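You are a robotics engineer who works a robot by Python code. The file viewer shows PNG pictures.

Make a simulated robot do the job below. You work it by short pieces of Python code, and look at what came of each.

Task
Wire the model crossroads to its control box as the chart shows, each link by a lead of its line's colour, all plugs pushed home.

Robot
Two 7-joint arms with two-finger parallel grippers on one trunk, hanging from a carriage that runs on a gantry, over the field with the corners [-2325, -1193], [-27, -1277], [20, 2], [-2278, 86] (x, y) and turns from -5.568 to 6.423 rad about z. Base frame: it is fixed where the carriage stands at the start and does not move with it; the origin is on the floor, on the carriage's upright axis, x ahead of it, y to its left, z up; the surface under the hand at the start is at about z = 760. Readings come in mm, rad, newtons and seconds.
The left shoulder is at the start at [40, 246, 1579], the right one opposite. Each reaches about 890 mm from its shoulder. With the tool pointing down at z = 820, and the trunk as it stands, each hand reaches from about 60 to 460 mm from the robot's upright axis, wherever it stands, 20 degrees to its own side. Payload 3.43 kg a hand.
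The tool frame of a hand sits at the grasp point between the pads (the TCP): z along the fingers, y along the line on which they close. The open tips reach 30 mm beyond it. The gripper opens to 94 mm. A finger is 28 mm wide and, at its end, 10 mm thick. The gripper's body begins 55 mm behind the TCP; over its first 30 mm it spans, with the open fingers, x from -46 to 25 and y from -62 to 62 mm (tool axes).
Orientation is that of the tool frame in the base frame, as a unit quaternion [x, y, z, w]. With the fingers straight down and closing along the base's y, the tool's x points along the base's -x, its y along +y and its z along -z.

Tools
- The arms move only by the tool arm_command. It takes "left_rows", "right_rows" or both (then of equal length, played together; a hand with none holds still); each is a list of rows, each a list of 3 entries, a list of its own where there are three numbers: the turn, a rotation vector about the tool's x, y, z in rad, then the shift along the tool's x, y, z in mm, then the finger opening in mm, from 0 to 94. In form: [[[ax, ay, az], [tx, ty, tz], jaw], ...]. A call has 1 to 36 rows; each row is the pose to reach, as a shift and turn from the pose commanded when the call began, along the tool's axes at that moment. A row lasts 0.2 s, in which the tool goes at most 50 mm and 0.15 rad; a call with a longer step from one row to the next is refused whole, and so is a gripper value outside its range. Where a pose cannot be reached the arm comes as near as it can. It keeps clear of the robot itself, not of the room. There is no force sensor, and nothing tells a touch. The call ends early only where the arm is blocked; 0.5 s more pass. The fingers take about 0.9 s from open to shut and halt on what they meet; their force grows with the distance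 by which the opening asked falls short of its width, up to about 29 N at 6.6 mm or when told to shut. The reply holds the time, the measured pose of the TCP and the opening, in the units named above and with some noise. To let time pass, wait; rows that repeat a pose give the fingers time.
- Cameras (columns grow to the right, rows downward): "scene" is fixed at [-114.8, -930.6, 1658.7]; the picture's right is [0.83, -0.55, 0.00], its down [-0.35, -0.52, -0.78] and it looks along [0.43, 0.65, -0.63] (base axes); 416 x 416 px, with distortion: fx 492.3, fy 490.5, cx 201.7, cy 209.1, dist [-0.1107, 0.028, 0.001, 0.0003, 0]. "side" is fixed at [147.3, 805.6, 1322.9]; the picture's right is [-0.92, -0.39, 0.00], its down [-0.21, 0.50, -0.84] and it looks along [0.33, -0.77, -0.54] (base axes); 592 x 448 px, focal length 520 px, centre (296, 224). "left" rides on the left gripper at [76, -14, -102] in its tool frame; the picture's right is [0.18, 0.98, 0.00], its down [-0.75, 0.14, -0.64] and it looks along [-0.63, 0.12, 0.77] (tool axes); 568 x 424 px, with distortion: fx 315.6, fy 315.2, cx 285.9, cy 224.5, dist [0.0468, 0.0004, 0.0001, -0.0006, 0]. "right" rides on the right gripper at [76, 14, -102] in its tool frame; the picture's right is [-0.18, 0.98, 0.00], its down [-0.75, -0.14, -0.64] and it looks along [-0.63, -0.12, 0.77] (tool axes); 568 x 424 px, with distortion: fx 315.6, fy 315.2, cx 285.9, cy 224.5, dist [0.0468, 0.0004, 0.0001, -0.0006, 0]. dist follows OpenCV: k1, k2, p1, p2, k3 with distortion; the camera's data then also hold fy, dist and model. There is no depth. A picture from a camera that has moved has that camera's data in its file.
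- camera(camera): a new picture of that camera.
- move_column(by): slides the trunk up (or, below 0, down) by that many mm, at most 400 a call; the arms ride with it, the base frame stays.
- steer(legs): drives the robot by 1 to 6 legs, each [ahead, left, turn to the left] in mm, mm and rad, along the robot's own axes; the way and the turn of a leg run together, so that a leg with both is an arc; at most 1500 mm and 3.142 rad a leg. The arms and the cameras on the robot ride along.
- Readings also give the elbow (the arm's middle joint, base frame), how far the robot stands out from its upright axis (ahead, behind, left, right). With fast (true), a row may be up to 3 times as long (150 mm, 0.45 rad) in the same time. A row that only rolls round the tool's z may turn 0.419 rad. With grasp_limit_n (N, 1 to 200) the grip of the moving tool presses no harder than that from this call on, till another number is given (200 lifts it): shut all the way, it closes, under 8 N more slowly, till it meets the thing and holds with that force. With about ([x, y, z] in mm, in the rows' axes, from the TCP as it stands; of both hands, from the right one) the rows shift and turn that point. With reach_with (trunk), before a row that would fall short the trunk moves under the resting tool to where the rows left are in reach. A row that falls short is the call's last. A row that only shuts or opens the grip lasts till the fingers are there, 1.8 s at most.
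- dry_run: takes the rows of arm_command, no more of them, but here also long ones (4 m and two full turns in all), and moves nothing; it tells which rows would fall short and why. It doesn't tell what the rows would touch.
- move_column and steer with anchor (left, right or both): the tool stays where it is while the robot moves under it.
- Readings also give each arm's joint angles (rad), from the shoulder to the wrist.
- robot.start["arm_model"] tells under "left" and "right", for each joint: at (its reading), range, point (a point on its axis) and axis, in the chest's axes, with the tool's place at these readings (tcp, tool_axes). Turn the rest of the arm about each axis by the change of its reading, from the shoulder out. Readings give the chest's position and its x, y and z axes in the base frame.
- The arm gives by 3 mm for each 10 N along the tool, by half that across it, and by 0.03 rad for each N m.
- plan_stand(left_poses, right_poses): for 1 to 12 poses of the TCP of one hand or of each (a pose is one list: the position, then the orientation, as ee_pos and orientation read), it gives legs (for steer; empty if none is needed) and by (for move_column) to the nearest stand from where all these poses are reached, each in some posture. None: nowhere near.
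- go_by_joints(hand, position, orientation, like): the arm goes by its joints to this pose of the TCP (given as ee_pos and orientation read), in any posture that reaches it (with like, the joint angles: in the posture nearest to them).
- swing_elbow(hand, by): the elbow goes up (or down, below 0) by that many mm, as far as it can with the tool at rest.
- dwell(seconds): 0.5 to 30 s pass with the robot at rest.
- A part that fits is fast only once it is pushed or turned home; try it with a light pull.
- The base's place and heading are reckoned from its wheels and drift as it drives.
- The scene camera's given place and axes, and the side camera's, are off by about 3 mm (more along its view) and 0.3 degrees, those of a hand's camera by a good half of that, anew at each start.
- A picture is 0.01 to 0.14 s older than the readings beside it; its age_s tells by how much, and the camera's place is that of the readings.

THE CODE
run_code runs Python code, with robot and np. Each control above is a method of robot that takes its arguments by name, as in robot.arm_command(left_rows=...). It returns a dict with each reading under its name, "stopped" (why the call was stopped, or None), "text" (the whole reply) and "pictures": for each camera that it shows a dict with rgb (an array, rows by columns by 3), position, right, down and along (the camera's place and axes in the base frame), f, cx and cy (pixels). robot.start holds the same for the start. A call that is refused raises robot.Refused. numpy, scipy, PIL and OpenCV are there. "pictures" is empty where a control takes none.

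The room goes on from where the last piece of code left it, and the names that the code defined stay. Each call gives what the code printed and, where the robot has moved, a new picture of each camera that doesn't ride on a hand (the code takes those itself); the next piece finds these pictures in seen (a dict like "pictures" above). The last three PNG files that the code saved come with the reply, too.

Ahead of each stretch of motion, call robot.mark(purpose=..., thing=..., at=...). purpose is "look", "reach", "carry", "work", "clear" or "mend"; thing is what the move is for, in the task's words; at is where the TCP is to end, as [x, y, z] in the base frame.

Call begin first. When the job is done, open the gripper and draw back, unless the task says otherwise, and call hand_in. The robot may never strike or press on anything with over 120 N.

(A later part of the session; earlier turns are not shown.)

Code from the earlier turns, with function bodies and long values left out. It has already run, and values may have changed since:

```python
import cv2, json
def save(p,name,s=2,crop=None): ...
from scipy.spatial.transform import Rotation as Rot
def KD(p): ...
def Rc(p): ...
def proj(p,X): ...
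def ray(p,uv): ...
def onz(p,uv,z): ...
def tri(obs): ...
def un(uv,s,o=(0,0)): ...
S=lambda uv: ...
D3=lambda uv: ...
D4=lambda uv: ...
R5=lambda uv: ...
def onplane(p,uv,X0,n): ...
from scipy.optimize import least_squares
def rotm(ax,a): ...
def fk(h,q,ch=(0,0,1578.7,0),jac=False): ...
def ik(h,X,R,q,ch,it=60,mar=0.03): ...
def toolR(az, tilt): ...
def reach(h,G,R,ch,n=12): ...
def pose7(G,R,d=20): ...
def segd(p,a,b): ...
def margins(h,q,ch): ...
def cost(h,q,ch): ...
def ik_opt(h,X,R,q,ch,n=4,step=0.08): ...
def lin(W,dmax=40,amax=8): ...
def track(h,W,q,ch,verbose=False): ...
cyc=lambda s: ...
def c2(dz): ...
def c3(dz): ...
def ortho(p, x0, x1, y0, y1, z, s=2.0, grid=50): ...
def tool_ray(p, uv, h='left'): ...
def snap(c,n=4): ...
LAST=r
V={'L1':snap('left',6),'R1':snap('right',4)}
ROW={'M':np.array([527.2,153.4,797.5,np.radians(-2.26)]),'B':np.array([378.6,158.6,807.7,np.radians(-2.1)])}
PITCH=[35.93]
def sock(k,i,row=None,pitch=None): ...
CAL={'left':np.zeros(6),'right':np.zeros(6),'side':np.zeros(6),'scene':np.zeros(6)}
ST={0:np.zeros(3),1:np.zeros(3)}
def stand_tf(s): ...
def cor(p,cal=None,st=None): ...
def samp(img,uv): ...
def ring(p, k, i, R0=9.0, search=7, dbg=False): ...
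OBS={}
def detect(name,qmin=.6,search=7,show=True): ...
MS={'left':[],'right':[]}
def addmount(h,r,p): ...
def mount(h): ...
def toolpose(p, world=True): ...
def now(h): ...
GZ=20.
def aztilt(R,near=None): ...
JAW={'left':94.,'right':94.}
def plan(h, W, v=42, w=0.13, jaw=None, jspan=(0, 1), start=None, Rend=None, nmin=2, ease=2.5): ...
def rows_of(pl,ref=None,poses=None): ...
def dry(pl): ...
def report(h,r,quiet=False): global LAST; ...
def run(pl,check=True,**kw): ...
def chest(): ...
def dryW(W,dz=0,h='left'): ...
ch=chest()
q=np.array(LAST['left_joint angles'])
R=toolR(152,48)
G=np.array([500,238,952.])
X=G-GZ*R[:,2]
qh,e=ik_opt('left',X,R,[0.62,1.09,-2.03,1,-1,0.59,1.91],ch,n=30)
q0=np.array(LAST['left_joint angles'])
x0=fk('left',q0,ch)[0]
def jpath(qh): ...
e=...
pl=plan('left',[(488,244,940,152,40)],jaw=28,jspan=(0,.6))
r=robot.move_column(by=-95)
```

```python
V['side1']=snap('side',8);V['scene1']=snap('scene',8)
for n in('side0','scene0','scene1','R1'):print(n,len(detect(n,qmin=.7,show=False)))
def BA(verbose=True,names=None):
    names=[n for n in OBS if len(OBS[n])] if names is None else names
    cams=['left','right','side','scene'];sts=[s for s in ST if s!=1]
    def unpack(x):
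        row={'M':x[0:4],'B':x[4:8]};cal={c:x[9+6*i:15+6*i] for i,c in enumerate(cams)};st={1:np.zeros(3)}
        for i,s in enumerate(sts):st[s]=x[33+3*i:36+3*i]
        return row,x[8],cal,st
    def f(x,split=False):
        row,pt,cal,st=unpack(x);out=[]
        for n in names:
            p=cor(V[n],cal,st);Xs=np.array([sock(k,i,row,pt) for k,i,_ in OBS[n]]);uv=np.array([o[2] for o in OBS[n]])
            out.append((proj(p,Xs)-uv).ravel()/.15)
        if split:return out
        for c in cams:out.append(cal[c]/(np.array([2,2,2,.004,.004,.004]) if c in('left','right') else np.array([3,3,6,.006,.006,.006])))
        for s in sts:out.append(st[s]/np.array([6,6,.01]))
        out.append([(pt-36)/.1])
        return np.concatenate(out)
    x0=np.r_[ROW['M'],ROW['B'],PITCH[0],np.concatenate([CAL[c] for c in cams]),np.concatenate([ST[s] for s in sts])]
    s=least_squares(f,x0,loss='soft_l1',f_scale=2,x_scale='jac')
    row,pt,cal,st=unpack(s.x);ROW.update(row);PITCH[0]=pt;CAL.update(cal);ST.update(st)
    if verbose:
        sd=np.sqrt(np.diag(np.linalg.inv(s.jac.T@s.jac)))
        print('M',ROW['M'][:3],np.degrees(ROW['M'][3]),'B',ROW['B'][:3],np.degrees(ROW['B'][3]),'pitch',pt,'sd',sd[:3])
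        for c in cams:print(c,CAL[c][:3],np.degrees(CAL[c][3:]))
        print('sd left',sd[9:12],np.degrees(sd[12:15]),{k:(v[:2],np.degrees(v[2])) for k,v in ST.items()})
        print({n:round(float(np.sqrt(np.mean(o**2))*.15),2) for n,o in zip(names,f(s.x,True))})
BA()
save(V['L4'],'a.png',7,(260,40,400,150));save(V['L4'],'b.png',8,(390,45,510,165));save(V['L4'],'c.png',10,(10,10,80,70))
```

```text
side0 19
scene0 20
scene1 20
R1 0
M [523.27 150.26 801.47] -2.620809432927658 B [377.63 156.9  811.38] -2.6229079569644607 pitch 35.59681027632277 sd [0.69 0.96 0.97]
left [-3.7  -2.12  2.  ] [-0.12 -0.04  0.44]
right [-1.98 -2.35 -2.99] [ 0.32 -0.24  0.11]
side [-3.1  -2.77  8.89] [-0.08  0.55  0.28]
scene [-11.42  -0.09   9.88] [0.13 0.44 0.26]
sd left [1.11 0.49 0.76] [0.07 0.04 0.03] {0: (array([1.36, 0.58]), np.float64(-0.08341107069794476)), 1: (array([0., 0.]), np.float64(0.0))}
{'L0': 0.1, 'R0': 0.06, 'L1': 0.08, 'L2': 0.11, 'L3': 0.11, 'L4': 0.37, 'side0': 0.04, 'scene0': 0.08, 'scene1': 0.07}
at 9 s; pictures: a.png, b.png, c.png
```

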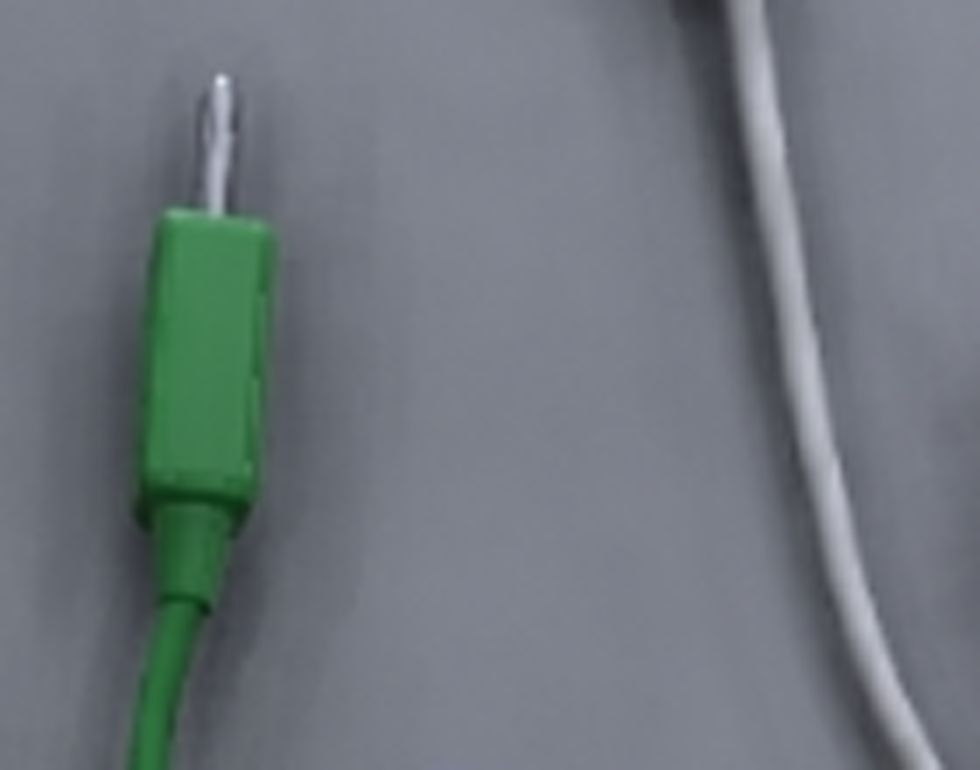

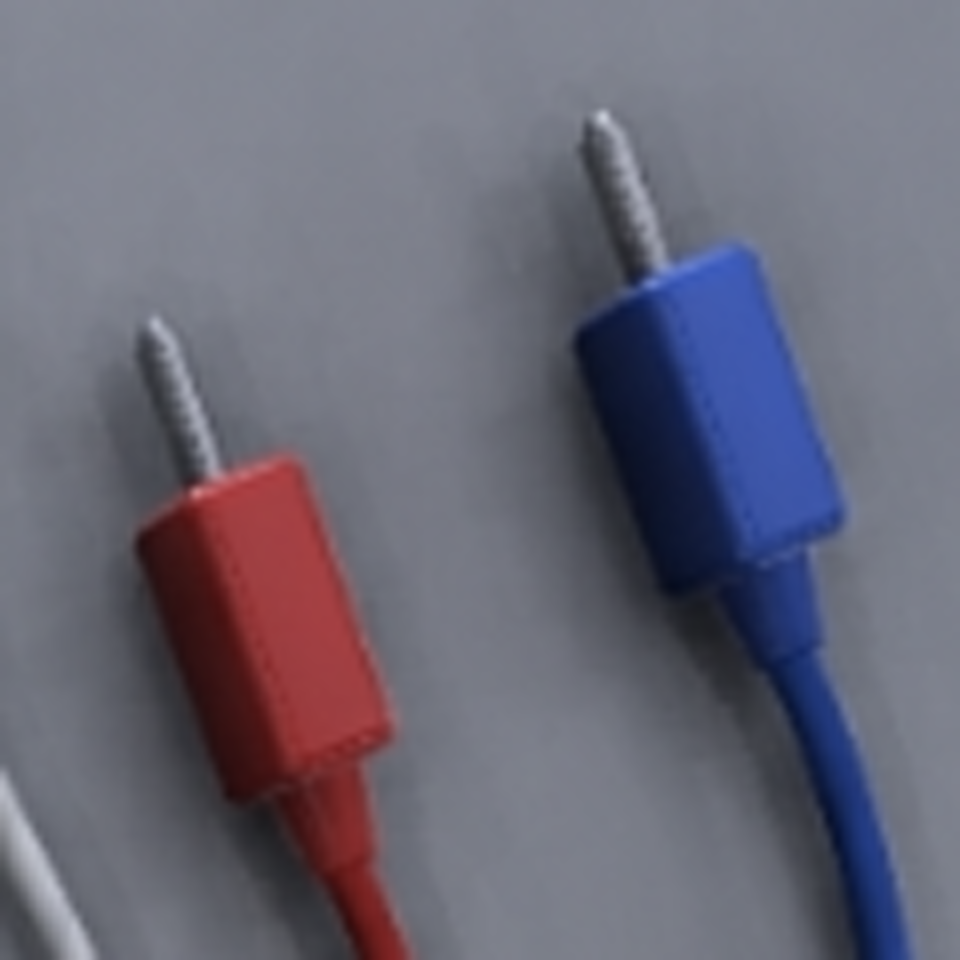

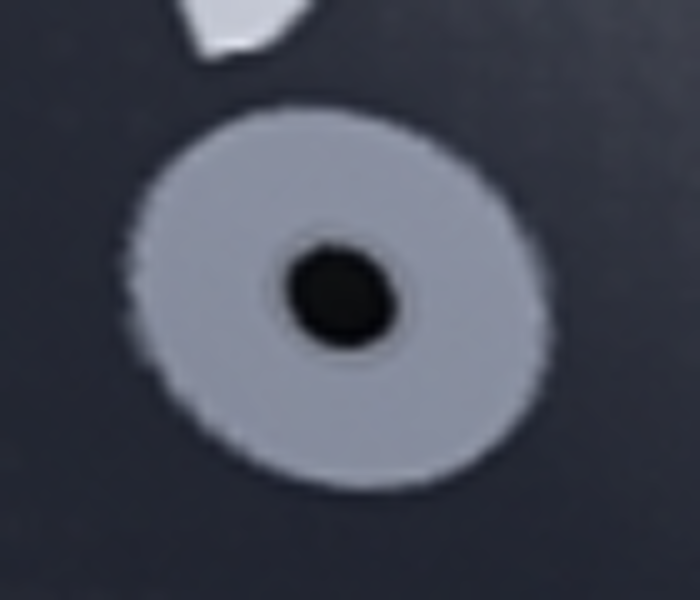

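```python
from scipy.spatial import ConvexHull
DIM=dict(L=28.,W=12.,r=1.0,pin=18.)
_d=np.array([[a,b,c] for a in(0,.5,1) for b in(0,.5,1) for c in(0,.5,1) if max(a,b,c)==1],float);_d/=np.linalg.norm(_d,axis=1)[:,None]
_sg=np.array([[a,b,c] for a in(-1,1) for b in(-1,1) for c in(-1,1)],float)
def body_pts(L=None,W=None):
    L=DIM['L'] if L is None else L;W=DIM['W'] if W is None else W;r=DIM['r']
    return (_sg[:,None,:]*(np.array([L/2-r,W/2-r,W/2-r])+r*_d[None])).reshape(-1,3)-[L/2,0,0]
def plugR(az,pitch=0,roll=0): return Rot.from_euler('ZYX',[az,pitch,roll],degrees=True).as_matrix()
def chan(p,col):
    f=p['rgb'].astype(float);R_,G_,B_=f[...,0],f[...,1],f[...,2];s=f.mean(2)+25
    if col=='red':return 200*(R_-(G_+B_)/2)/s
    if col=='green':return 300*(G_-(R_+B_)/2)/s
    if col=='blue':return 200*(B_-(R_+G_)/2)/s
    if col=='yellow':return 200*((R_+G_)/2-B_)/s
    if col=='white':return f.mean(2)
    if col=='black':return -f.mean(2)
def plug_edges(p,ch_,F,R,L=None,W=None,rad=3.,mask=None,cmin=12):
    L_=DIM['L'] if L is None else L
    B=body_pts(L,W);uv=proj(p,F+B@R.T);hv=ConvexHull(uv).vertices;out=[]
    ax=proj(p,[F+R[:,0]*DIM['pin'],F,F-R[:,0]*L_,F-R[:,0]*(L_+14)]);px=p['f']/np.linalg.norm(F-p['position'])
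    ts=np.linspace(-rad,rad,25)
    for a,b in zip(hv,np.roll(hv,-1)):
        e=uv[b]-uv[a];n_=np.linalg.norm(e)
        if n_<3*px:continue
        nv=np.array([e[1],-e[0]])/n_;m=max(2,int(n_/1.5))
        for u in (np.arange(m)+.5)/m:
            c=uv[a]+u*e
            if segd(c,ax[2],ax[3])<4.2*px+1 and (c-ax[2])@(ax[3]-ax[2])>-3*px*np.linalg.norm(ax[3]-ax[2]):continue
            if mask is not None and (mask(c) or mask(c+nv*rad*.7) or mask(c-nv*rad*.7)):continue
            if not(3<c[0]<ch_.shape[1]-4 and 3<c[1]<ch_.shape[0]-4):continue
            v=samp(ch_,c+ts[:,None]*nv);d=np.clip(-np.diff(v),0,None)
            if d.sum()<cmin:continue
            k=d.argmax();wv=d*np.exp(-.5*((np.arange(24)-k)*(ts[1]-ts[0])/1.3)**2)
            t=((ts[1:]+ts[:-1])/2*wv).sum()/wv.sum()
            out.append((a,b,u,c+t*nv,nv))
    return out
def edge_res(p,E,F,R,L=None,W=None):
    if not E:return np.zeros(0)
    B=body_pts(L,W);Q=np.array([B[a]*(1-u)+B[b]*u for a,b,u,_,_ in E])
    return ((proj(p,F+Q@R.T)-np.array([e[3] for e in E]))*np.array([e[4] for e in E])).sum(1)
def draw_plug(p,F,R,s=8,half=45,E=None,pts=None):
    c=proj(p,F-R[:,0]*6)[0];H,W_=p['rgb'].shape[:2];x0=int(np.clip(c[0]-half,0,W_-2*half));y0=int(np.clip(c[1]-half,0,H-2*half))
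    im=cv2.resize(p['rgb'][y0:y0+2*half,x0:x0+2*half],None,fx=s,fy=s,interpolation=cv2.INTER_CUBIC)
    T_=lambda uv:np.round(((np.atleast_2d(uv)-[x0,y0]+.5)*s-.5)*16).astype(np.int32)
    uv=proj(p,F+body_pts()@R.T);cv2.polylines(im,[T_(uv[ConvexHull(uv).vertices])],True,(255,255,0),1,cv2.LINE_AA,4)
    cv2.polylines(im,[T_(proj(p,[F,F+R[:,0]*DIM['pin']]))],False,(255,0,255),1,cv2.LINE_AA,4)
    for e in (E or []):cv2.circle(im,tuple(int(a) for a in T_(e[3])[0]),24,(0,255,255),-1,cv2.LINE_AA,4)
    for q in (pts if pts is not None else []):cv2.circle(im,tuple(int(a) for a in T_(proj(p,q))[0]),40,(255,128,0),-1,cv2.LINE_AA,4)
    return im
def guess(p,uvF,uvB,z):
    a,b=onz(p,[uvF,uvB],z);return a,np.degrees(np.arctan2(a[1]-b[1],a[0]-b[0]))
PL={'green':guess(cor(V['L4']),un((582,145),2),un((576,228),2),768),'red':guess(cor(V['L4']),un((835,212),2),un((857,288),2),768),'blue':guess(cor(V['L4']),un((947,160),2),un((970,235),2),768)}
print(PL)
def multifit(names):
    ps=[cor(V[n]) for n in names];cols=list(PL);C={(n,c):chan(V[n],c) for n in names for c in cols}
    x=np.r_[28,12,768,np.concatenate([[PL[c][0][0],PL[c][0][1],PL[c][1]] for c in cols])]
    def pose(x,j):return np.array([x[3+3*j],x[4+3*j],x[2]]),plugR(x[5+3*j])
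    for rad in (5,4,3,2.5,2.5):
        E={(n,j):plug_edges(p,C[n,c],*pose(x,j),x[0],x[1],rad) for n,p in zip(names,ps) for j,c in enumerate(cols)}
        f=lambda x:np.concatenate([edge_res(p,E[n,j],*pose(x,j),x[0],x[1]) for n,p in zip(names,ps) for j in range(3)])
        s=least_squares(f,x,loss='soft_l1',f_scale=.3);x=s.x
    print(names,x,'rms',np.sqrt(np.mean(s.fun**2)));return x,E,pose
multifit(['L2','L4']);multifit(['L2','L3','L4']);x,E,pose=multifit(['L3','L4'])
DIM['L'],DIM['W']=x[:2]
save(np.hstack([draw_plug(cor(V['L4']),*pose(x,j),s=5,half=45,E=E['L4',j]) for j in range(3)]),'a.png',1)
print([np.round(m[0],1) for m in MS['left']])
```

```text
{'green': (array([408.66, 281.87, 768.  ]), np.float64(155.54480582548845)), 'red': (array([458.46, 361.54, 768.  ]), np.float64(177.71425262212423)), 'blue': (array([454.38, 408.  , 768.  ]), np.float64(179.45236495541852))}
['L2', 'L4'] [ 26.59  10.76 769.41 409.96 280.38 156.2  458.86 359.73 181.26 454.71 405.58 182.13] rms 0.26587340990647673
['L2', 'L3', 'L4'] [ 26.75  10.82 768.28 409.78 280.7  156.24 458.83 360.52 181.19 454.62 406.58 182.11] rms 0.3274365425916993
['L3', 'L4'] [ 26.62  10.87 767.58 409.49 280.88 156.21 458.63 361.02 181.26 454.49 407.13 182.3 ] rms 0.3285406996124258
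[array([  77.4,  -16.3, -100.8]), array([  75. ,  -14.5, -101.2]), array([  76.2,  -14. , -101.8]), array([  76.2,  -14. , -101.8]), array([  76.2,  -14. , -101.8]), array([  76.2,  -14. , -101.8]), array([  76.2,  -14. , -101.8]), array([  76.2,  -14. , -101.8]), array([  73.9,  -15.3, -102.1]), array([  75.1,  -15. , -102. ]), array([  75.2,  -14.9, -102.5])]
at 9 s; pictures: a.png
```

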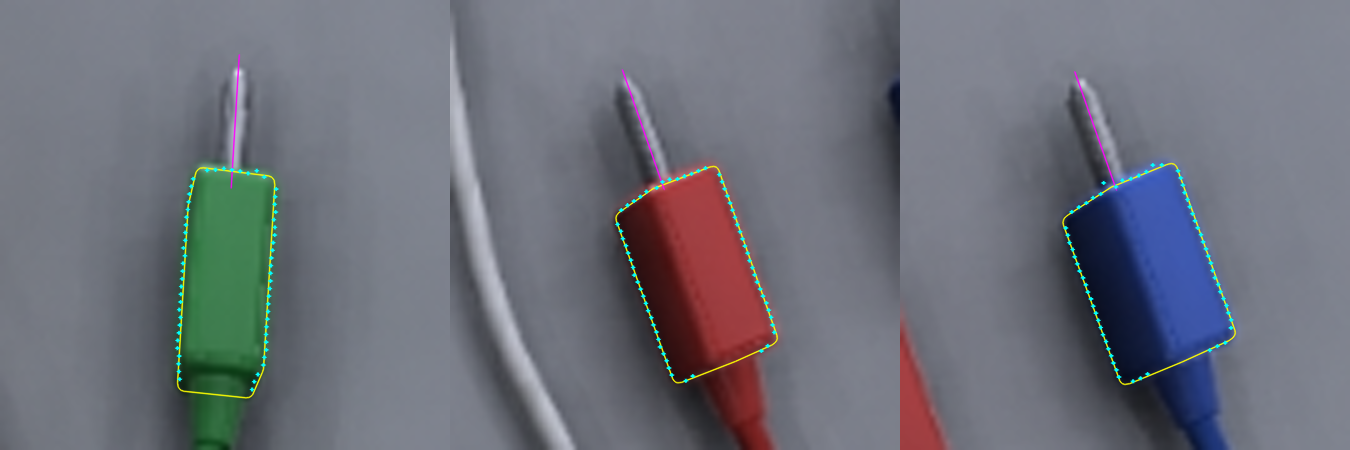

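```python
p=now('left');print(p['position'],p['along']*1000,p['right']*1000)
for i in range(2):
    r=robot.dwell(seconds=0.5);p=now('left');addmount('left',r,p)
    print(p['position'],p['along']*1000,p['right']*1000,r['left_ee_pos'],r['left_orientation'],r['chest position'],r['robot x, y, heading'],MS['left'][-1][0])
    V['L4_%d'%i]=snap('left');print(ring(cor(V['L4_%d'%i]),'B',0))
print(ring(cor(V['L4']),'B',0))
```

```text
[498.5 220.4 988.2] [  45.8  113.4 -992.5] [336.  933.9 122.2]
[498.4 220.4 987.9] [  46.   113.5 -992.4] [335.9 933.9 122.4] [497.8, 238.1, 861.2] [0.226, 0.911, 0.084, -0.333] [12.0, -40.3, 1484.6] [11.8, -38.7, -0.972] [  75.06  -15.04 -102.5 ]
(array([43.19, 39.21]), np.float64(1.0), np.float64(8.948838379795884), array([-0.21,  0.14]))
[498.4 220.4 987.9] [  46.1  113.6 -992.4] [335.9 933.9 122.5] [497.9, 238.1, 861.2] [0.226, 0.911, 0.084, -0.333] [12.0, -40.3, 1484.6] [11.8, -38.7, -0.972] [  75.13  -15.08 -102.44]
(array([43.07, 39.06]), np.float64(1.0), np.float64(8.944052853493728), array([-0.25,  0.13]))
(array([43.66, 39.48]), np.float64(1.0), np.float64(8.960912057295335), array([-0.21,  0.16]))
at 10 s; pictures: scene, side
```

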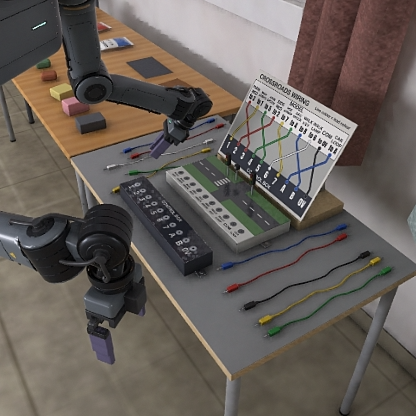

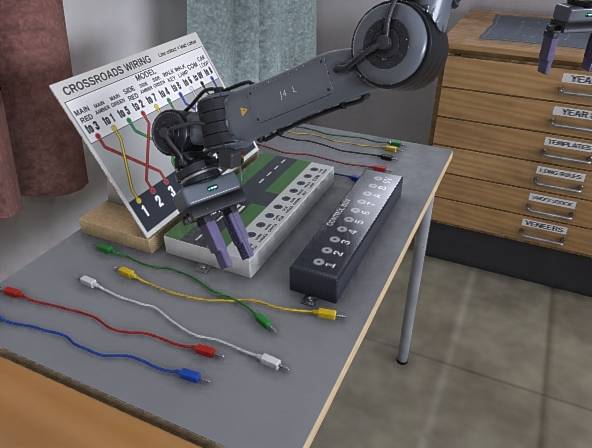

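```python
V['L4']=V.pop('L4_1');V.pop('L4_0');detect('L4',show=False)
def toolcam(p,t,Rm):
    q=dict(p);q['position']=np.array(t,float);q['right'],q['down'],q['along']=Rm.T;return q
Rm0=mount('left')[1];print(Rm0.T)
def fing(p,j,t,Rm,s=8,box=None):
    q=toolcam(p,t,Rm);outs=[]
    for sg in(-1,1):
        c=proj(q,[14,sg*(j/2+4),20])[0];x0,y0=int(c[0]-28),int(c[1]-22)
        im=cv2.resize(p['rgb'][y0:y0+64,x0:x0+56],None,fx=s,fy=s,interpolation=cv2.INTER_CUBIC)
        T_=lambda uv:np.round(((np.atleast_2d(uv)-[x0,y0]+.5)*s-.5)*16).astype(np.int32)
        for Lp in ([[14,sg*j/2,0],[14,sg*j/2,30],[14,sg*(j/2+8),30],[14,sg*(j/2+8),0]],[[14,sg*j/2,30],[-14,sg*j/2,30],[-14,sg*j/2,0]]):
            cv2.polylines(im,[T_(proj(q,Lp))],False,(255,255,0),1,cv2.LINE_AA,4)
        outs.append(im)
    return np.vstack(outs)
save(np.hstack([fing(V[n],j,[75.1,-15,-102.3],Rm0) for n,j in (('L1',94.2),('L2',45.3),('L4',27.9))]),'a.png',1)
```

```text
[[ 0.18  0.98 -0.  ]
 [-0.75  0.14 -0.64]
 [-0.63  0.12  0.77]]
at 10 s; pictures: a.png
```

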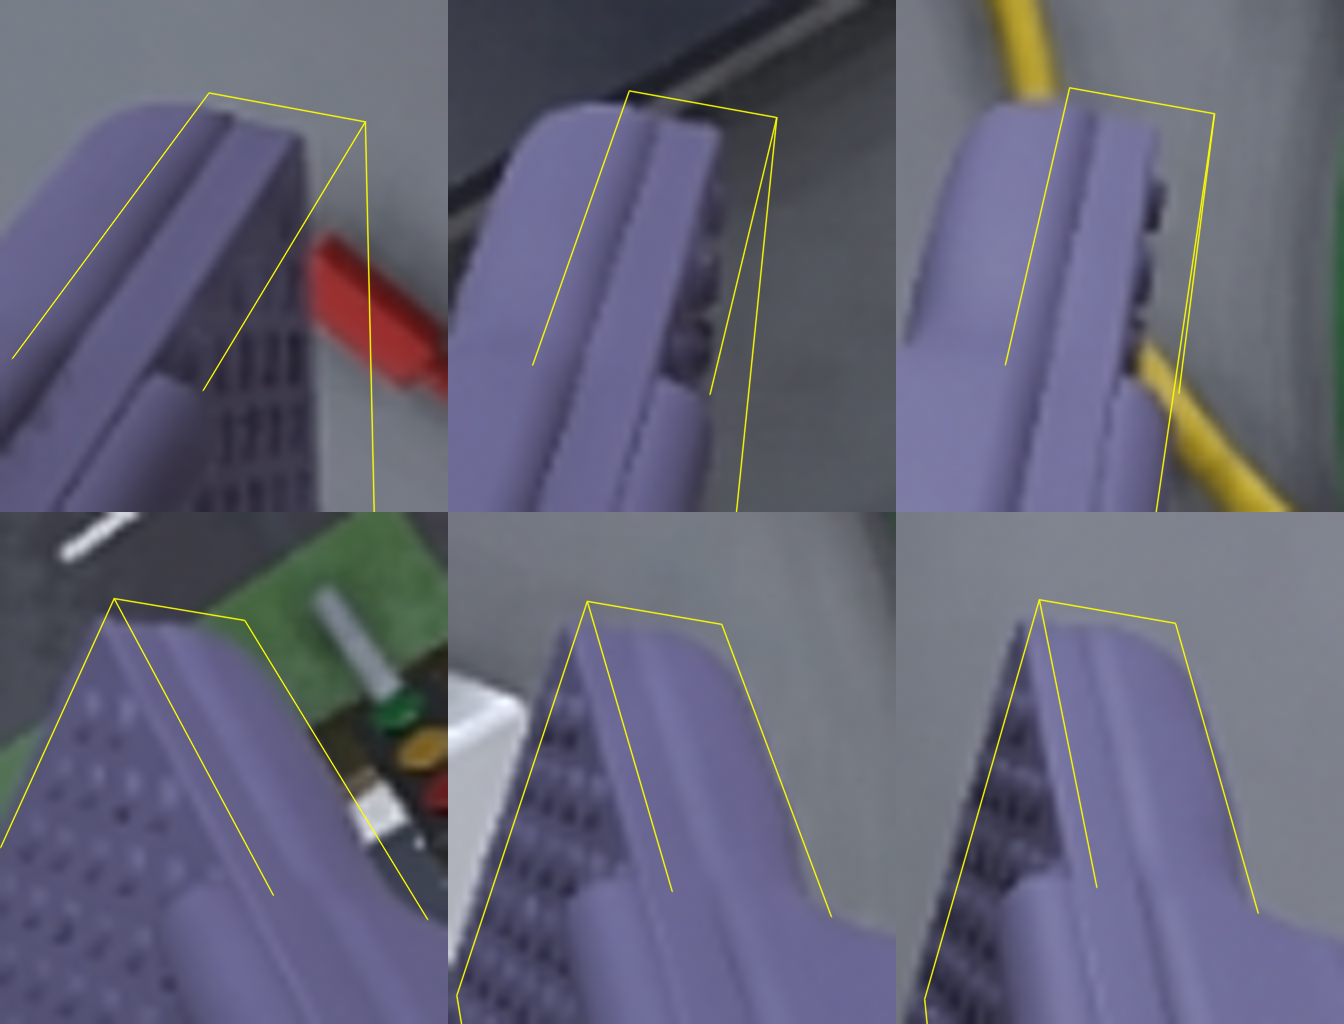

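```python
MT={'left':(np.array([75.1,-12.8,-100.8]),Rm0.copy())}
CF={h:MT[h][1].T@(np.array([14,0,30.])-MT[h][0]) for h in MT}
RM0={'left':Rm0.copy(),'right':mount('right')[1]}
GRP={}
def cor(p,cal=None,st=None,grp=None,local=True):
    c=(CAL if cal is None else cal)[p['cam']];M=Rc(p)
    pos=p['position']+c[:3]@M;M=Rot.from_rotvec(c[3:]).as_matrix().T@M
    if p['cam'] in('left','right'):
        Rz,t=stand_tf((ST if st is None else st)[p['stand']]);pos=Rz@pos+t;M=M@Rz.T
        g=(GRP if grp is None else grp).get(p.get('grp')) if local else None
        if g is not None:
            dR=Rot.from_rotvec(g[3:]).as_matrix();c0=pos+140*M[2];pos=c0+dR@(pos-c0)+g[:3];M=M@dR.T
    q=dict(p);q['position']=pos;q['right'],q['down'],q['along']=M;return q
def truemount(h):
    if h not in CF:return np.array([76.3,14,-101.8]),RM0[h]
    Rm=RM0[h]@Rot.from_rotvec(CAL[h][3:]).as_matrix();return np.array([14,0,30.])-Rm@CF[h],Rm
def toolof(q):
    t,Rm=truemount(q['cam']);Rt=Rc(q).T@Rm.T;return q['position']-Rt@t,Rt
def toolpose(p): return toolof(cor(p,local=False))
for n in V:
    if V[n]['cam'] in('left','right'):V[n]['grp']=n
V['L4']['grp']='L3';V['L1']['grp']='L1'
CAL0={'left':np.array([1.5,0,1.6,0,0,0]),'right':np.zeros(6),'side':np.zeros(6),'scene':np.zeros(6)}
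def BA(verbose=True,names=None,sp=.8,sr=.002,spitch=.03):
    names=[n for n in OBS if len(OBS[n])] if names is None else names
    cams=['left','right','side','scene'];sts=[s for s in ST if s!=1];gs=sorted({V[n]['grp'] for n in names if 'grp' in V[n]});k0=33+3*len(sts)
    def unpack(x):
        row={'M':x[0:4],'B':x[4:8]};cal={c:x[9+6*i:15+6*i] for i,c in enumerate(cams)};st={1:np.zeros(3)}
        for i,s in enumerate(sts):st[s]=x[33+3*i:36+3*i]
        return row,x[8],cal,st,{g_:x[k0+6*i:k0+6*i+6] for i,g_ in enumerate(gs)}
    def f(x,split=False):
        row,pt,cal,st,grp=unpack(x);out=[]
        for n in names:
            p=cor(V[n],cal,st,grp);Xs=np.array([sock(k,i,row,pt) for k,i,_ in OBS[n]]);uv=np.array([o[2] for o in OBS[n]])
            e=(proj(p,Xs)-uv).ravel()/.12;out.append(e if split else e/(1+(e/3)**2)**.25)
        if split:return out
        for c in cams:out.append((cal[c]-CAL0[c])/(np.array([1.2,1.2,1.2,.003,.003,.003]) if c=='left' else np.array([2,2,3,.003,.003,.003]) if c=='right' else np.array([3,3,6,.006,.006,.006])))
        for s in sts:out.append(st[s]/np.array([6,6,.01]))
        for g_ in gs:out.append(grp[g_]/np.array([sp,sp,sp,sr,sr,sr]))
        out.append([(pt-36)/spitch])
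        return np.concatenate(out)
    x0=np.r_[ROW['M'],ROW['B'],PITCH[0],np.concatenate([CAL[c] for c in cams]),np.concatenate([ST[s] for s in sts]),np.concatenate([GRP.get(g_,np.zeros(6)) for g_ in gs])]
    s=least_squares(f,x0,x_scale='jac')
    row,pt,cal,st,grp=unpack(s.x);ROW.update(row);PITCH[0]=pt;CAL.update(cal);ST.update(st);GRP.update(grp)
    if verbose:
        print('cost %.1f'%s.cost,'M',ROW['M'][:3],'%.2f'%np.degrees(ROW['M'][3]),'B',ROW['B'][:3],'%.2f'%np.degrees(ROW['B'][3]),'pitch %.2f'%pt)
        for c in cams:print(c,CAL[c][:3],np.degrees(CAL[c][3:]))
        print({k:(v[:2],round(np.degrees(v[2]),2)) for k,v in ST.items()})
        for n,o in zip(names,f(s.x,True)):
            g_=GRP.get(V[n].get('grp'),np.zeros(6));print(' ',n,len(o)//2,'%.2f'%(np.sqrt(np.mean(o**2))*.12),g_[:3],np.degrees(g_[3:]))
BA(spitch=1);BA()
multifit(['L2','L4']);x,E,pose=multifit(['L3','L4'])
print(truemount('left')[0],toolof(cor(V['L4']))[0],LAST['left_ee_pos'])
```

```text
cost 31.8 M [526.55 153.75 799.97] -2.22 B [380.01 159.38 810.03] -2.22 pitch 35.82
left [0.8  0.21 2.65] [ 0.08 -0.01  0.05]
right [ 0.76 -0.92 -2.35] [ 0.05  0.01 -0.06]
side [-2.35 -1.39  3.23] [-0.1   0.25  0.02]
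scene [-2.   -1.38  5.88] [0.13 0.15 0.02]
{0: (array([ 1.76, -0.12]), np.float64(0.01)), 1: (array([0., 0.]), np.float64(0.0))}
  L0 7 0.05 [ 0.22 -0.16 -0.12] [ 0.03  0.02 -0.01]
  R0 10 0.06 [-0.19  0.16  0.03] [-0.02  0.02  0.02]
  L1 10 0.03 [ 0.74 -0.05  0.39] [-0.05 -0.07  0.08]
  L2 10 0.06 [-0.63 -0.03  0.36] [ 0.06 -0.02 -0.01]
  L3 3 0.11 [-0.29 -0.09 -0.73] [-0.09  0.14 -0.01]
  L4 1 0.04 [-0.29 -0.09 -0.73] [-0.09  0.14 -0.01]
  side0 19 0.04 [0. 0. 0.] [0. 0. 0.]
  scene0 20 0.08 [0. 0. 0.] [0. 0. 0.]
  scene1 20 0.07 [0. 0. 0.] [0. 0. 0.]
cost 34.4 M [527.37 153.63 798.43] -2.23 B [380.22 159.34 808.64] -2.24 pitch 35.97
left [1.05 0.9  3.04] [ 0.12 -0.06  0.06]
right [ 0.11 -0.11 -1.72] [ 0.02 -0.01 -0.05]
side [-3.18 -0.73  0.52] [-0.11  0.28  0.  ]
scene [-0.76 -0.49  0.49] [0.1  0.14 0.05]
{0: (array([0.95, 0.1 ]), np.float64(0.02)), 1: (array([0., 0.]), np.float64(0.0))}
  L0 7 0.05 [ 0.1  -0.03  0.01] [ 0.06  0.02 -0.  ]
  R0 10 0.06 [-0.09  0.03  0.08] [-0.01  0.01  0.01]
  L1 10 0.03 [ 0.51 -0.41  0.68] [-0.08 -0.06  0.1 ]
  L2 10 0.06 [-0.68  0.06  0.35] [ 0.08 -0.02 -0.02]
  L3 3 0.12 [-0.04  0.24 -1.19] [-0.13  0.19 -0.02]
  L4 1 0.06 [-0.04  0.24 -1.19] [-0.13  0.19 -0.02]
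  side0 19 0.04 [0. 0. 0.] [0. 0. 0.]
  scene0 20 0.08 [0. 0. 0.] [0. 0. 0.]
  scene1 20 0.07 [0. 0. 0.] [0. 0. 0.]
['L2', 'L4'] [ 26.69  10.82 766.47 412.21 284.21 156.58 460.97 364.37 181.31 456.61 410.25 182.6 ] rms 0.5034456781454723
['L3', 'L4'] [ 26.62  10.86 766.13 412.24 283.99 156.85 461.07 364.39 181.39 456.61 410.46 182.23] rms 0.274814915747088
[  74.86  -12.64 -100.93] [498.75 236.86 858.47] [497.9, 238.0, 861.4]
at 10 s; pictures: none, as the robot has not moved
```

```python
DIM.update(L=26.6,W=10.86,pin=16.6)
def grasp_pt(F,az,a,h0=1.3,d0=2.2):
    u=np.array([np.cos(np.radians(az)),np.sin(np.radians(az)),0]);s,c=np.sin(np.radians(a)),np.cos(np.radians(a))
    return np.array(F,float)+u*(-d0-28*c+14*c-10*s)+np.array([0,0,-DIM['W']/2+h0+14*s+10*c])
F,Rp=pose(x,0);G=grasp_pt(F,156.7,48);print(G)
pl=plan('left',[(*(G+[9,-4,14]),156.7,47),(*G,156.7,48)],v=25,start=toolof(cor(V['L4'])))
robot.mark(purpose='reach',thing='green lead, near plug',at=[float(a) for a in pl['poses'][-1][0]])
run(pl)
V['L5']=snap('left');V['L5']['grp']='L3';save(V['L5'],'a.png',2)
p=cor(V['L5']);print(toolof(p)[0]-pl['poses'][-1][0])
save(draw_plug(p,F,Rp,s=7,half=65),'b.png',1)
```

```text
[429.69 276.48 779.1 ]
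7 rows: every row is in reach
t=11.8 G [431.24 277.14 778.81] az 156.58 tilt 47.81 jaw 27.9 q [-0.17  0.27  0.84  0.76  0.18 -1.64 -0.59] chest z 1484.6 stopped None
  miss [ 1.48  0.61 -0.24] rot deg [ 0.11 -0.25 -0.12]
[ 1.49  0.88 -1.4 ]
at 12 s; pictures: scene, side, a.png, b.png
```

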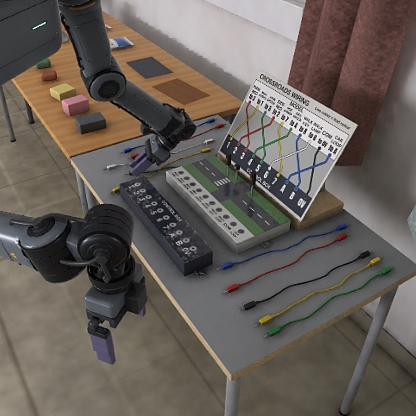

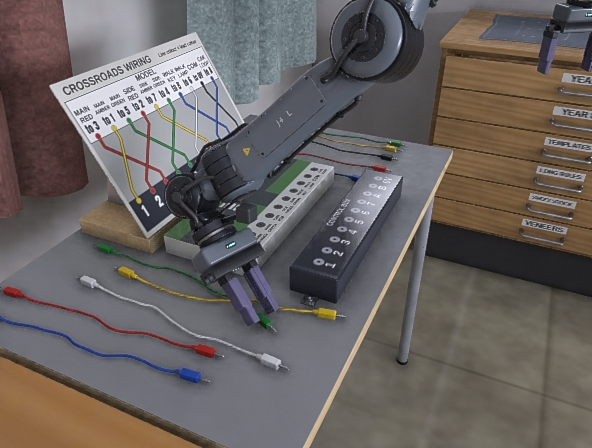

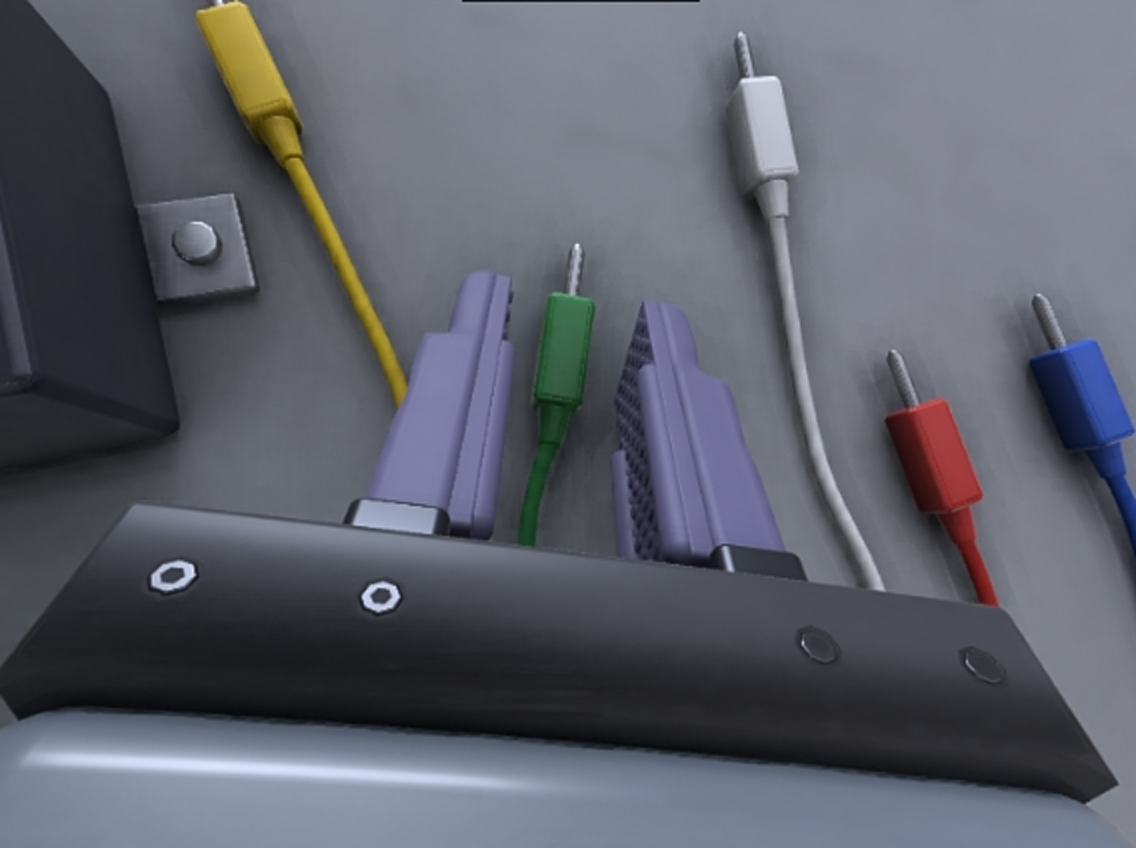

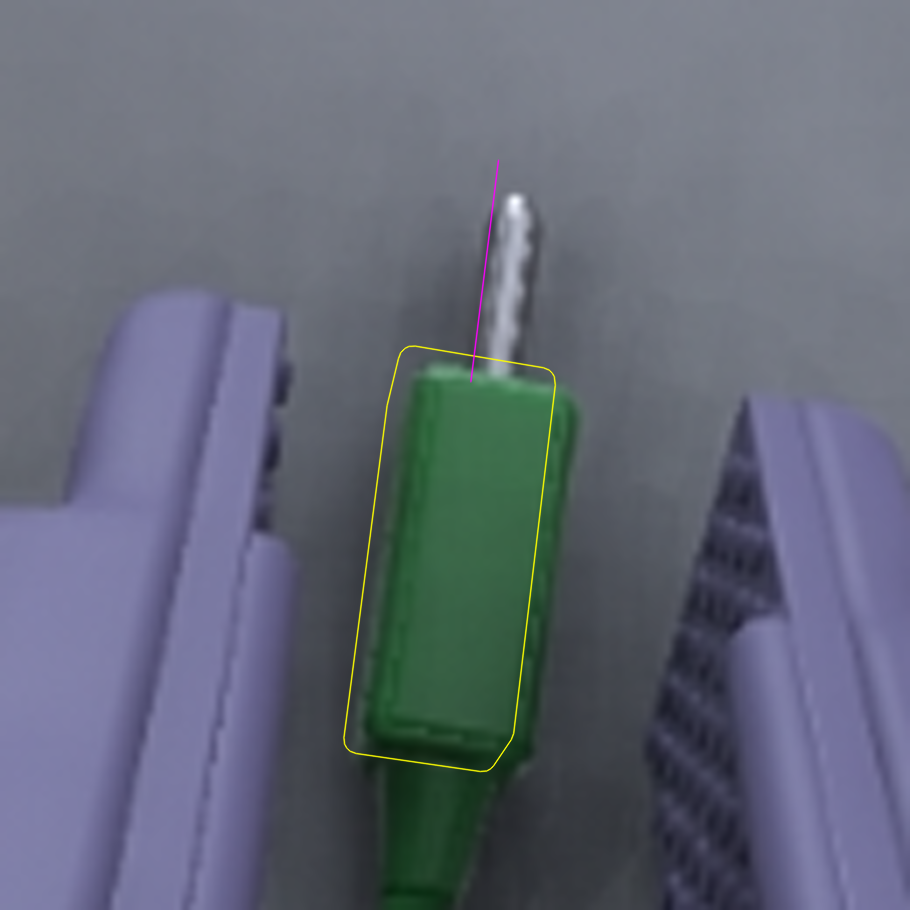

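```python
def fit2(names,free):
    cols=list(PL);C={(n,c):chan(V[n],c) for n in names for c in cols}
    x0=np.r_[26.6,11,x[2],x[3:12],1.3,np.zeros(6)]
    def cams(y):
        out=[]
        for n in names:
            p=V[n]
            if n==free: p=dict(p);p['grp']='tmp';out.append(cor(p,grp={'tmp':GRP['L3']+y[13:19]}))
            else: out.append(cor(p))
        return out
    y=x0.copy()
    for rad in (6,4,3,2.5,2.5):
        DIM['r']=y[12];ps=cams(y)
        E={(n,j):plug_edges(p,C[n,c],*pose(y,j),y[0],y[1],rad) for n,p in zip(names,ps) for j,c in enumerate(cols)}
        def f(y):
            DIM['r']=y[12];ps=cams(y)
            return np.concatenate([edge_res(p,E[n,j],*pose(y,j),y[0],y[1]) for n,p in zip(names,ps) for j in range(3)]+[y[13:16]/3,y[16:19]/.002])
        s=least_squares(f,y,loss='soft_l1',f_scale=.3,x_scale='jac');y=s.x
    DIM['r']=y[12];print(y[:16],np.degrees(y[16:]),'rms',np.sqrt(np.mean(s.fun**2)));return y,E,cams(y)
y,E,ps=fit2(['L3','L4','L5'],'L5');DIM['L'],DIM['W']=y[:2]
Xt,Rt=toolof(ps[-1]);F,Rp=pose(y,0)
print('tool',Xt-pl['poses'][-1][0],'F in tool',Rt.T@(F-Xt),'axis',Rt.T@Rp[:,0])
print('low corner over table',(Xt+Rt@[-14,0,30])[2]-(F[2]-DIM['W']/2),'tip corner behind face',(F-(Xt+Rt@[14,0,30]))@Rp[:,0])
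save(np.hstack([draw_plug(ps[-1],*pose(y,j),s=4,half=55,E=E['L5',j]) for j in range(3)]),'a.png',1)
```

```text
[ 26.99  11.23 766.14 412.05 284.28 156.14 460.91 364.3  181.57 456.39 410.42 182.39   1.71  -1.07  -1.29   2.22] [-0.03 -0.    0.02] rms 0.2637638731362236
tool [ 0.41 -0.4   0.82] F in tool [ 3.09  0.34 43.95] axis [0.67 0.01 0.74]
low corner over table 2.277515696094042 tip corner behind face 3.042803999005977
at 12 s; pictures: a.png
```

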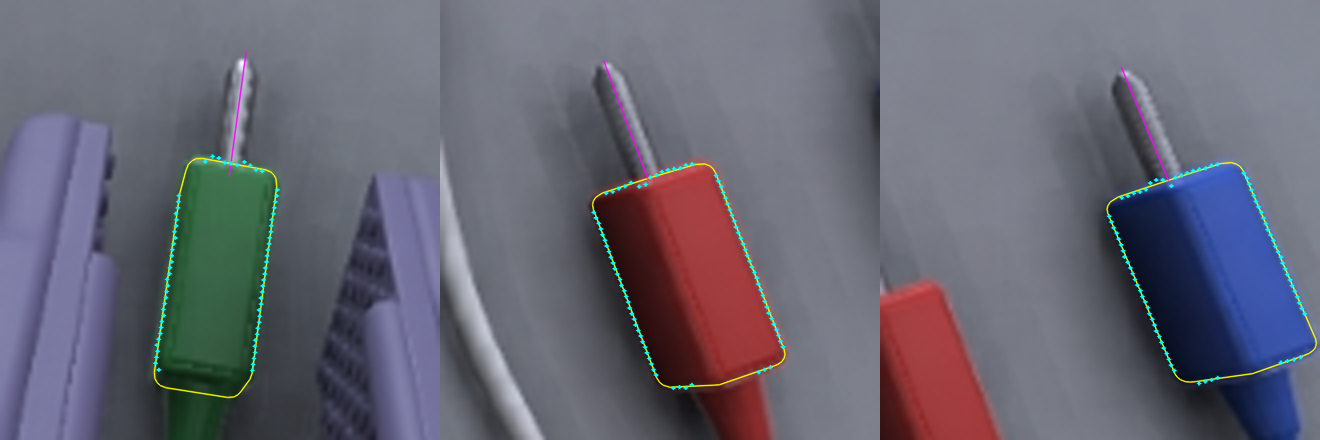

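```python
DIM['pin']=16.0
def close(h,dw,Rt):
    d=[float(a) for a in Rt.T@np.array(dw,float)]
    r=robot.arm_command(**{h+'_rows':[[[0,0,0],d,min(JAW[h],19.)],[[0,0,0],d,0.]]});JAW[h]=0.;report(h,r);return r
close('left',Rp[:,0]*.6+[0,0,-1.0],Rt)
V['L6']=snap('left');save(V['L6'],'a.png',6,(200,90,370,280))
```

```text
t=12.5 G [429.86 277.44 777.85] az 156.54 tilt 47.92 jaw 11.0 q [-0.17  0.27  0.84  0.75  0.18 -1.64 -0.59] chest z 1484.6 stopped None
at 13 s; pictures: scene, side, a.png
```

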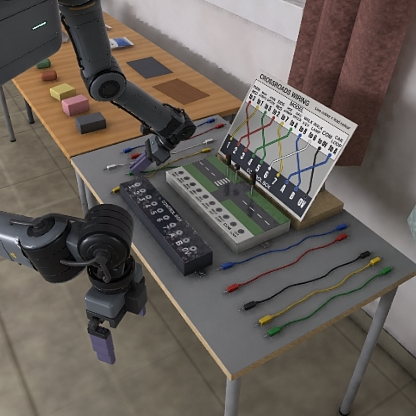

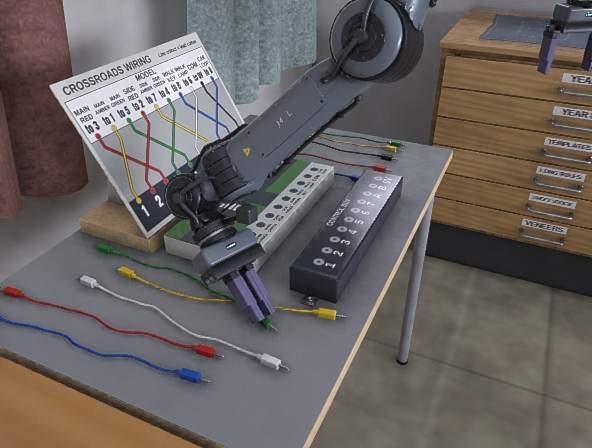

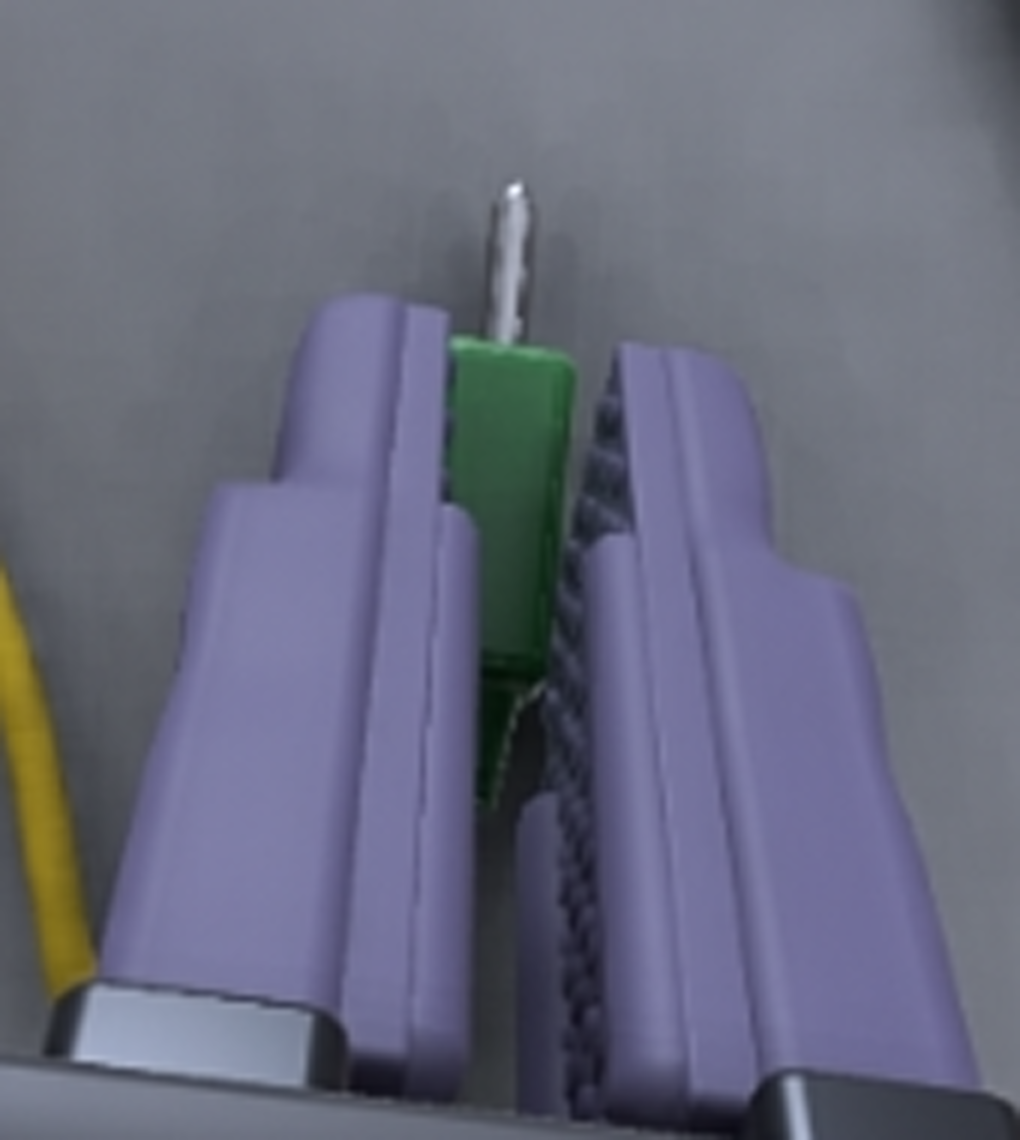

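```python
d=Rt.T@(Rp[:,0]*.6+[0,0,-1.0]);Ft=Rt.T@(F-Xt)-d;Ft[1]=0.1;At=Rt.T@Rp[:,0];At[1]=0;At/=np.linalg.norm(At)
def heldR(At): 
    y_=np.array([0,1.,0]);y_=y_-At*(y_@At);y_/=np.linalg.norm(y_);return np.c_[At,y_,np.cross(At,y_)]
def tcam(p): return toolcam(p,*truemount(p['cam']))
HELD=dict(F=Ft,A=At,col='green');print(HELD)
save(draw_plug(tcam(V['L6']),Ft,heldR(At),s=8,half=50),'a.png',1)
def ins_pose(k,i,az,tip_h,dxy=(0,0)):
    A=HELD['A'];beta=np.degrees(np.arctan2(A[0],A[2]));R=toolR(az,-beta)
    w=R@A;ax=np.cross(w,[0,0,-1.]);R=Rot.from_rotvec(ax).as_matrix()@R
    tip=sock(k,i)+[dxy[0],dxy[1],tip_h];X=tip-R@(HELD['F']+DIM['pin']*A)
    return X,R,(*(X+GZ*R[:,2]),az,-beta)
X,R,w=ins_pose('M',2,120,22);print(w)
for W in ([(405,285,820,156,42),(335,290,870,150,10),(420,190,885,132,-25),w],[(405,285,820,156,38),(335,290,850,150,0),(420,190,870,132,-30),w]):
    pl=plan('left',W,Rend=R);dry(pl)
```

```text
{'F': array([ 3.43,  0.1 , 42.83]), 'A': array([0.67, 0.  , 0.74]), 'col': 'green'}
(np.float64(518.1085602159922), np.float64(92.73397736178677), np.float64(855.67331784089), 120, np.float64(-42.08218246510316))
17 rows: left hand would fall short: row 7 (row 7: the arm would meet the robot's body; short by 7.0 mm and 0.087 rad; another posture of the arm reaches the last pose; with reach_with the robot looks for a place from which the rows are in reach)
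18 rows: left hand would fall short: row 8 (row 8: the arm would meet the robot's body; short by 4.0 mm and 0.052 rad; another posture of the arm reaches the last pose; with reach_with the robot looks for a place from which the rows are in reach)
at 13 s; pictures: scene, side, a.png
```

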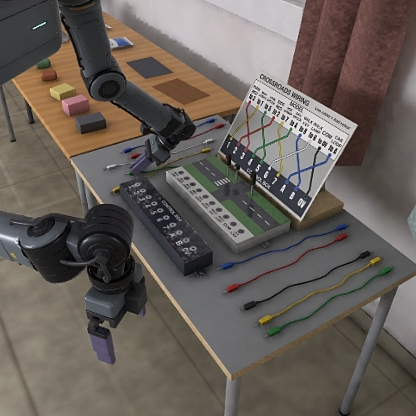

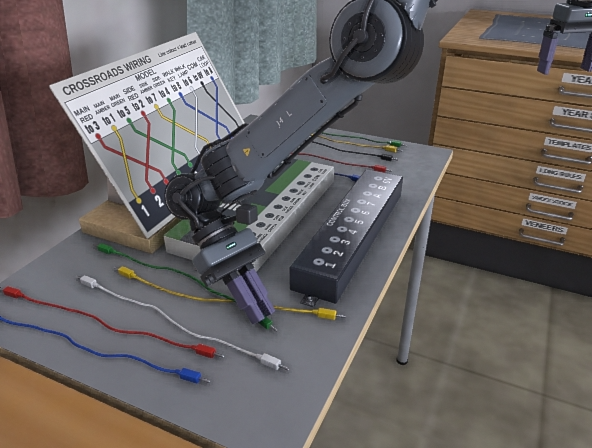

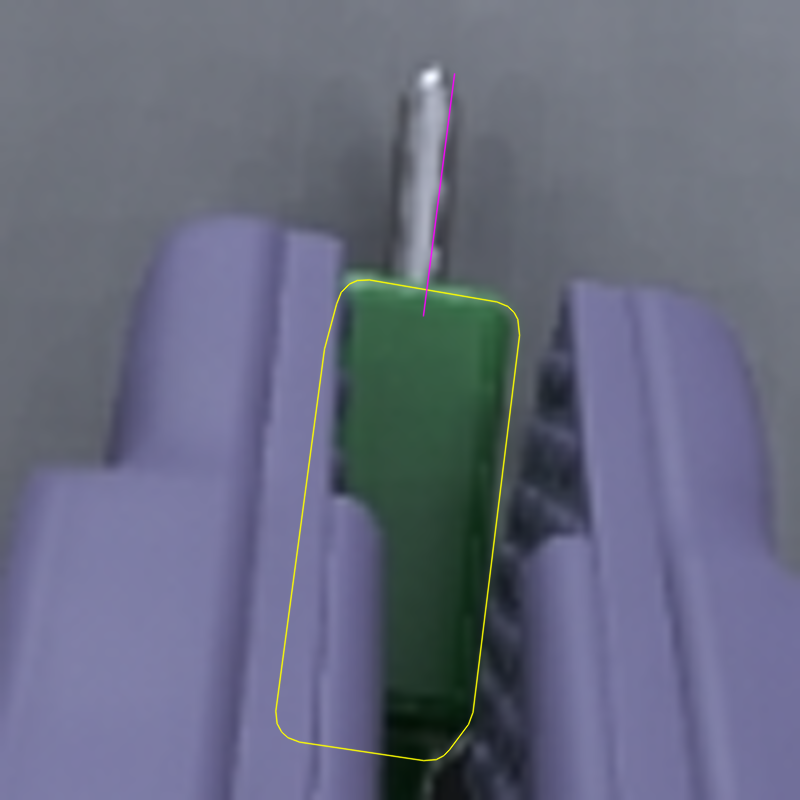

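```python
for W in ([(412,283,812,156,30),(345,300,850,150,-15),(430,190,880,132,-36),w],[(412,283,812,156,28),(350,320,845,140,-12),(430,200,875,128,-36),w],[(415,290,812,154,30),(370,350,850,135,-10),(440,220,880,125,-36),w]):
    pl=plan('left',W,Rend=R);dry(pl)
    ch=chest();q=np.array(LAST['left_joint angles']);o=[]
    for Xp,Rq,_ in pl['poses']:
        q,e=ik_opt('left',Xp,Rq,q,ch,n=1,step=.05);m=margins('left',q,ch);o.append('%.2f/%d'%(m.min(),m.argmin()))
    print(*o,q)
```

```text
19 rows: every row is in reach
0.25/7 0.27/7 0.33/7 0.35/1 0.22/8 -0.04/8 -0.17/8 -0.02/8 0.17/2 0.00/2 0.00/2 -0.00/2 0.02/2 0.06/2 0.10/2 0.14/2 0.18/2 0.20/2 0.20/2 [ 0.66 -0.01  2.37  1.57  0.25 -1.66 -2.67]
19 rows: every row is in reach
0.25/7 0.27/7 0.34/7 0.35/1 0.23/8 -0.01/8 -0.13/8 -0.01/8 0.22/1 0.02/2 0.01/2 0.01/2 0.02/2 0.06/2 0.10/2 0.13/2 0.16/2 0.18/2 0.18/2 [ 0.66 -0.    2.39  1.57  0.16 -1.66 -2.6 ]
19 rows: every row is in reach
0.25/7 0.27/7 0.35/7 0.35/1 0.25/1 0.06/8 -0.01/8 0.11/8 0.29/2 0.10/2 0.01/2 0.01/2 0.01/2 0.04/2 0.08/2 0.12/2 0.16/2 0.17/2 0.18/2 [ 0.66 -0.    2.38  1.57  0.17 -1.66 -2.62]
at 13 s; pictures: scene, side
```

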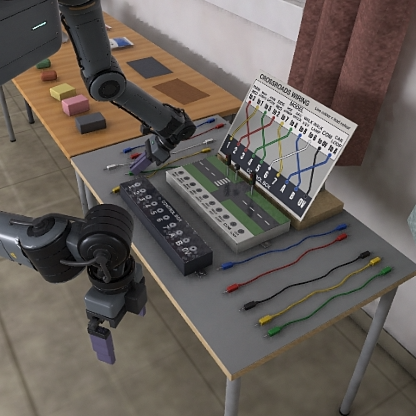

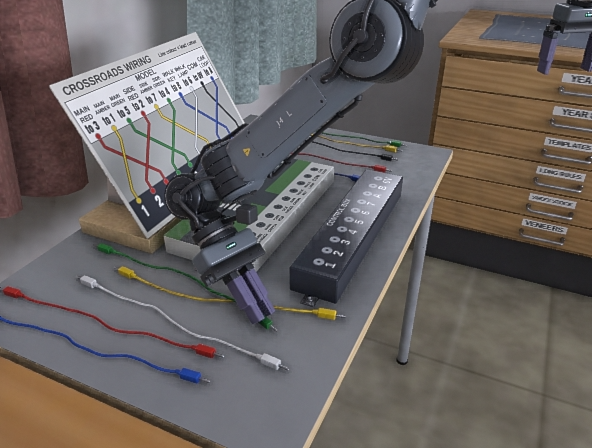

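```python
pl=plan('left',[(412,283,812,156,28),(350,315,850,142,-15)])
robot.mark(purpose='carry',thing='green lead to MAIN GREEN',at=[float(a) for a in X])
run(pl)
V['L7']=snap('left');V['L7']['grp']='L7'
s_=snap('side');save(s_,'a.png',3,(60,100,460,400));save(V['L7'],'b.png',2)
```

```text
12 rows: every row is in reach
t=16.4 G [348.62 313.38 850.47] az 142.18 tilt -14.92 jaw 10.9 q [-0.84 -0.24  1.2   1.57 -0.99 -0.45 -0.  ] chest z 1485.4 stopped None
  miss [-1.39 -1.68  0.48] rot deg [0.13 0.   0.18]
at 17 s; pictures: scene, side, a.png, b.png
```

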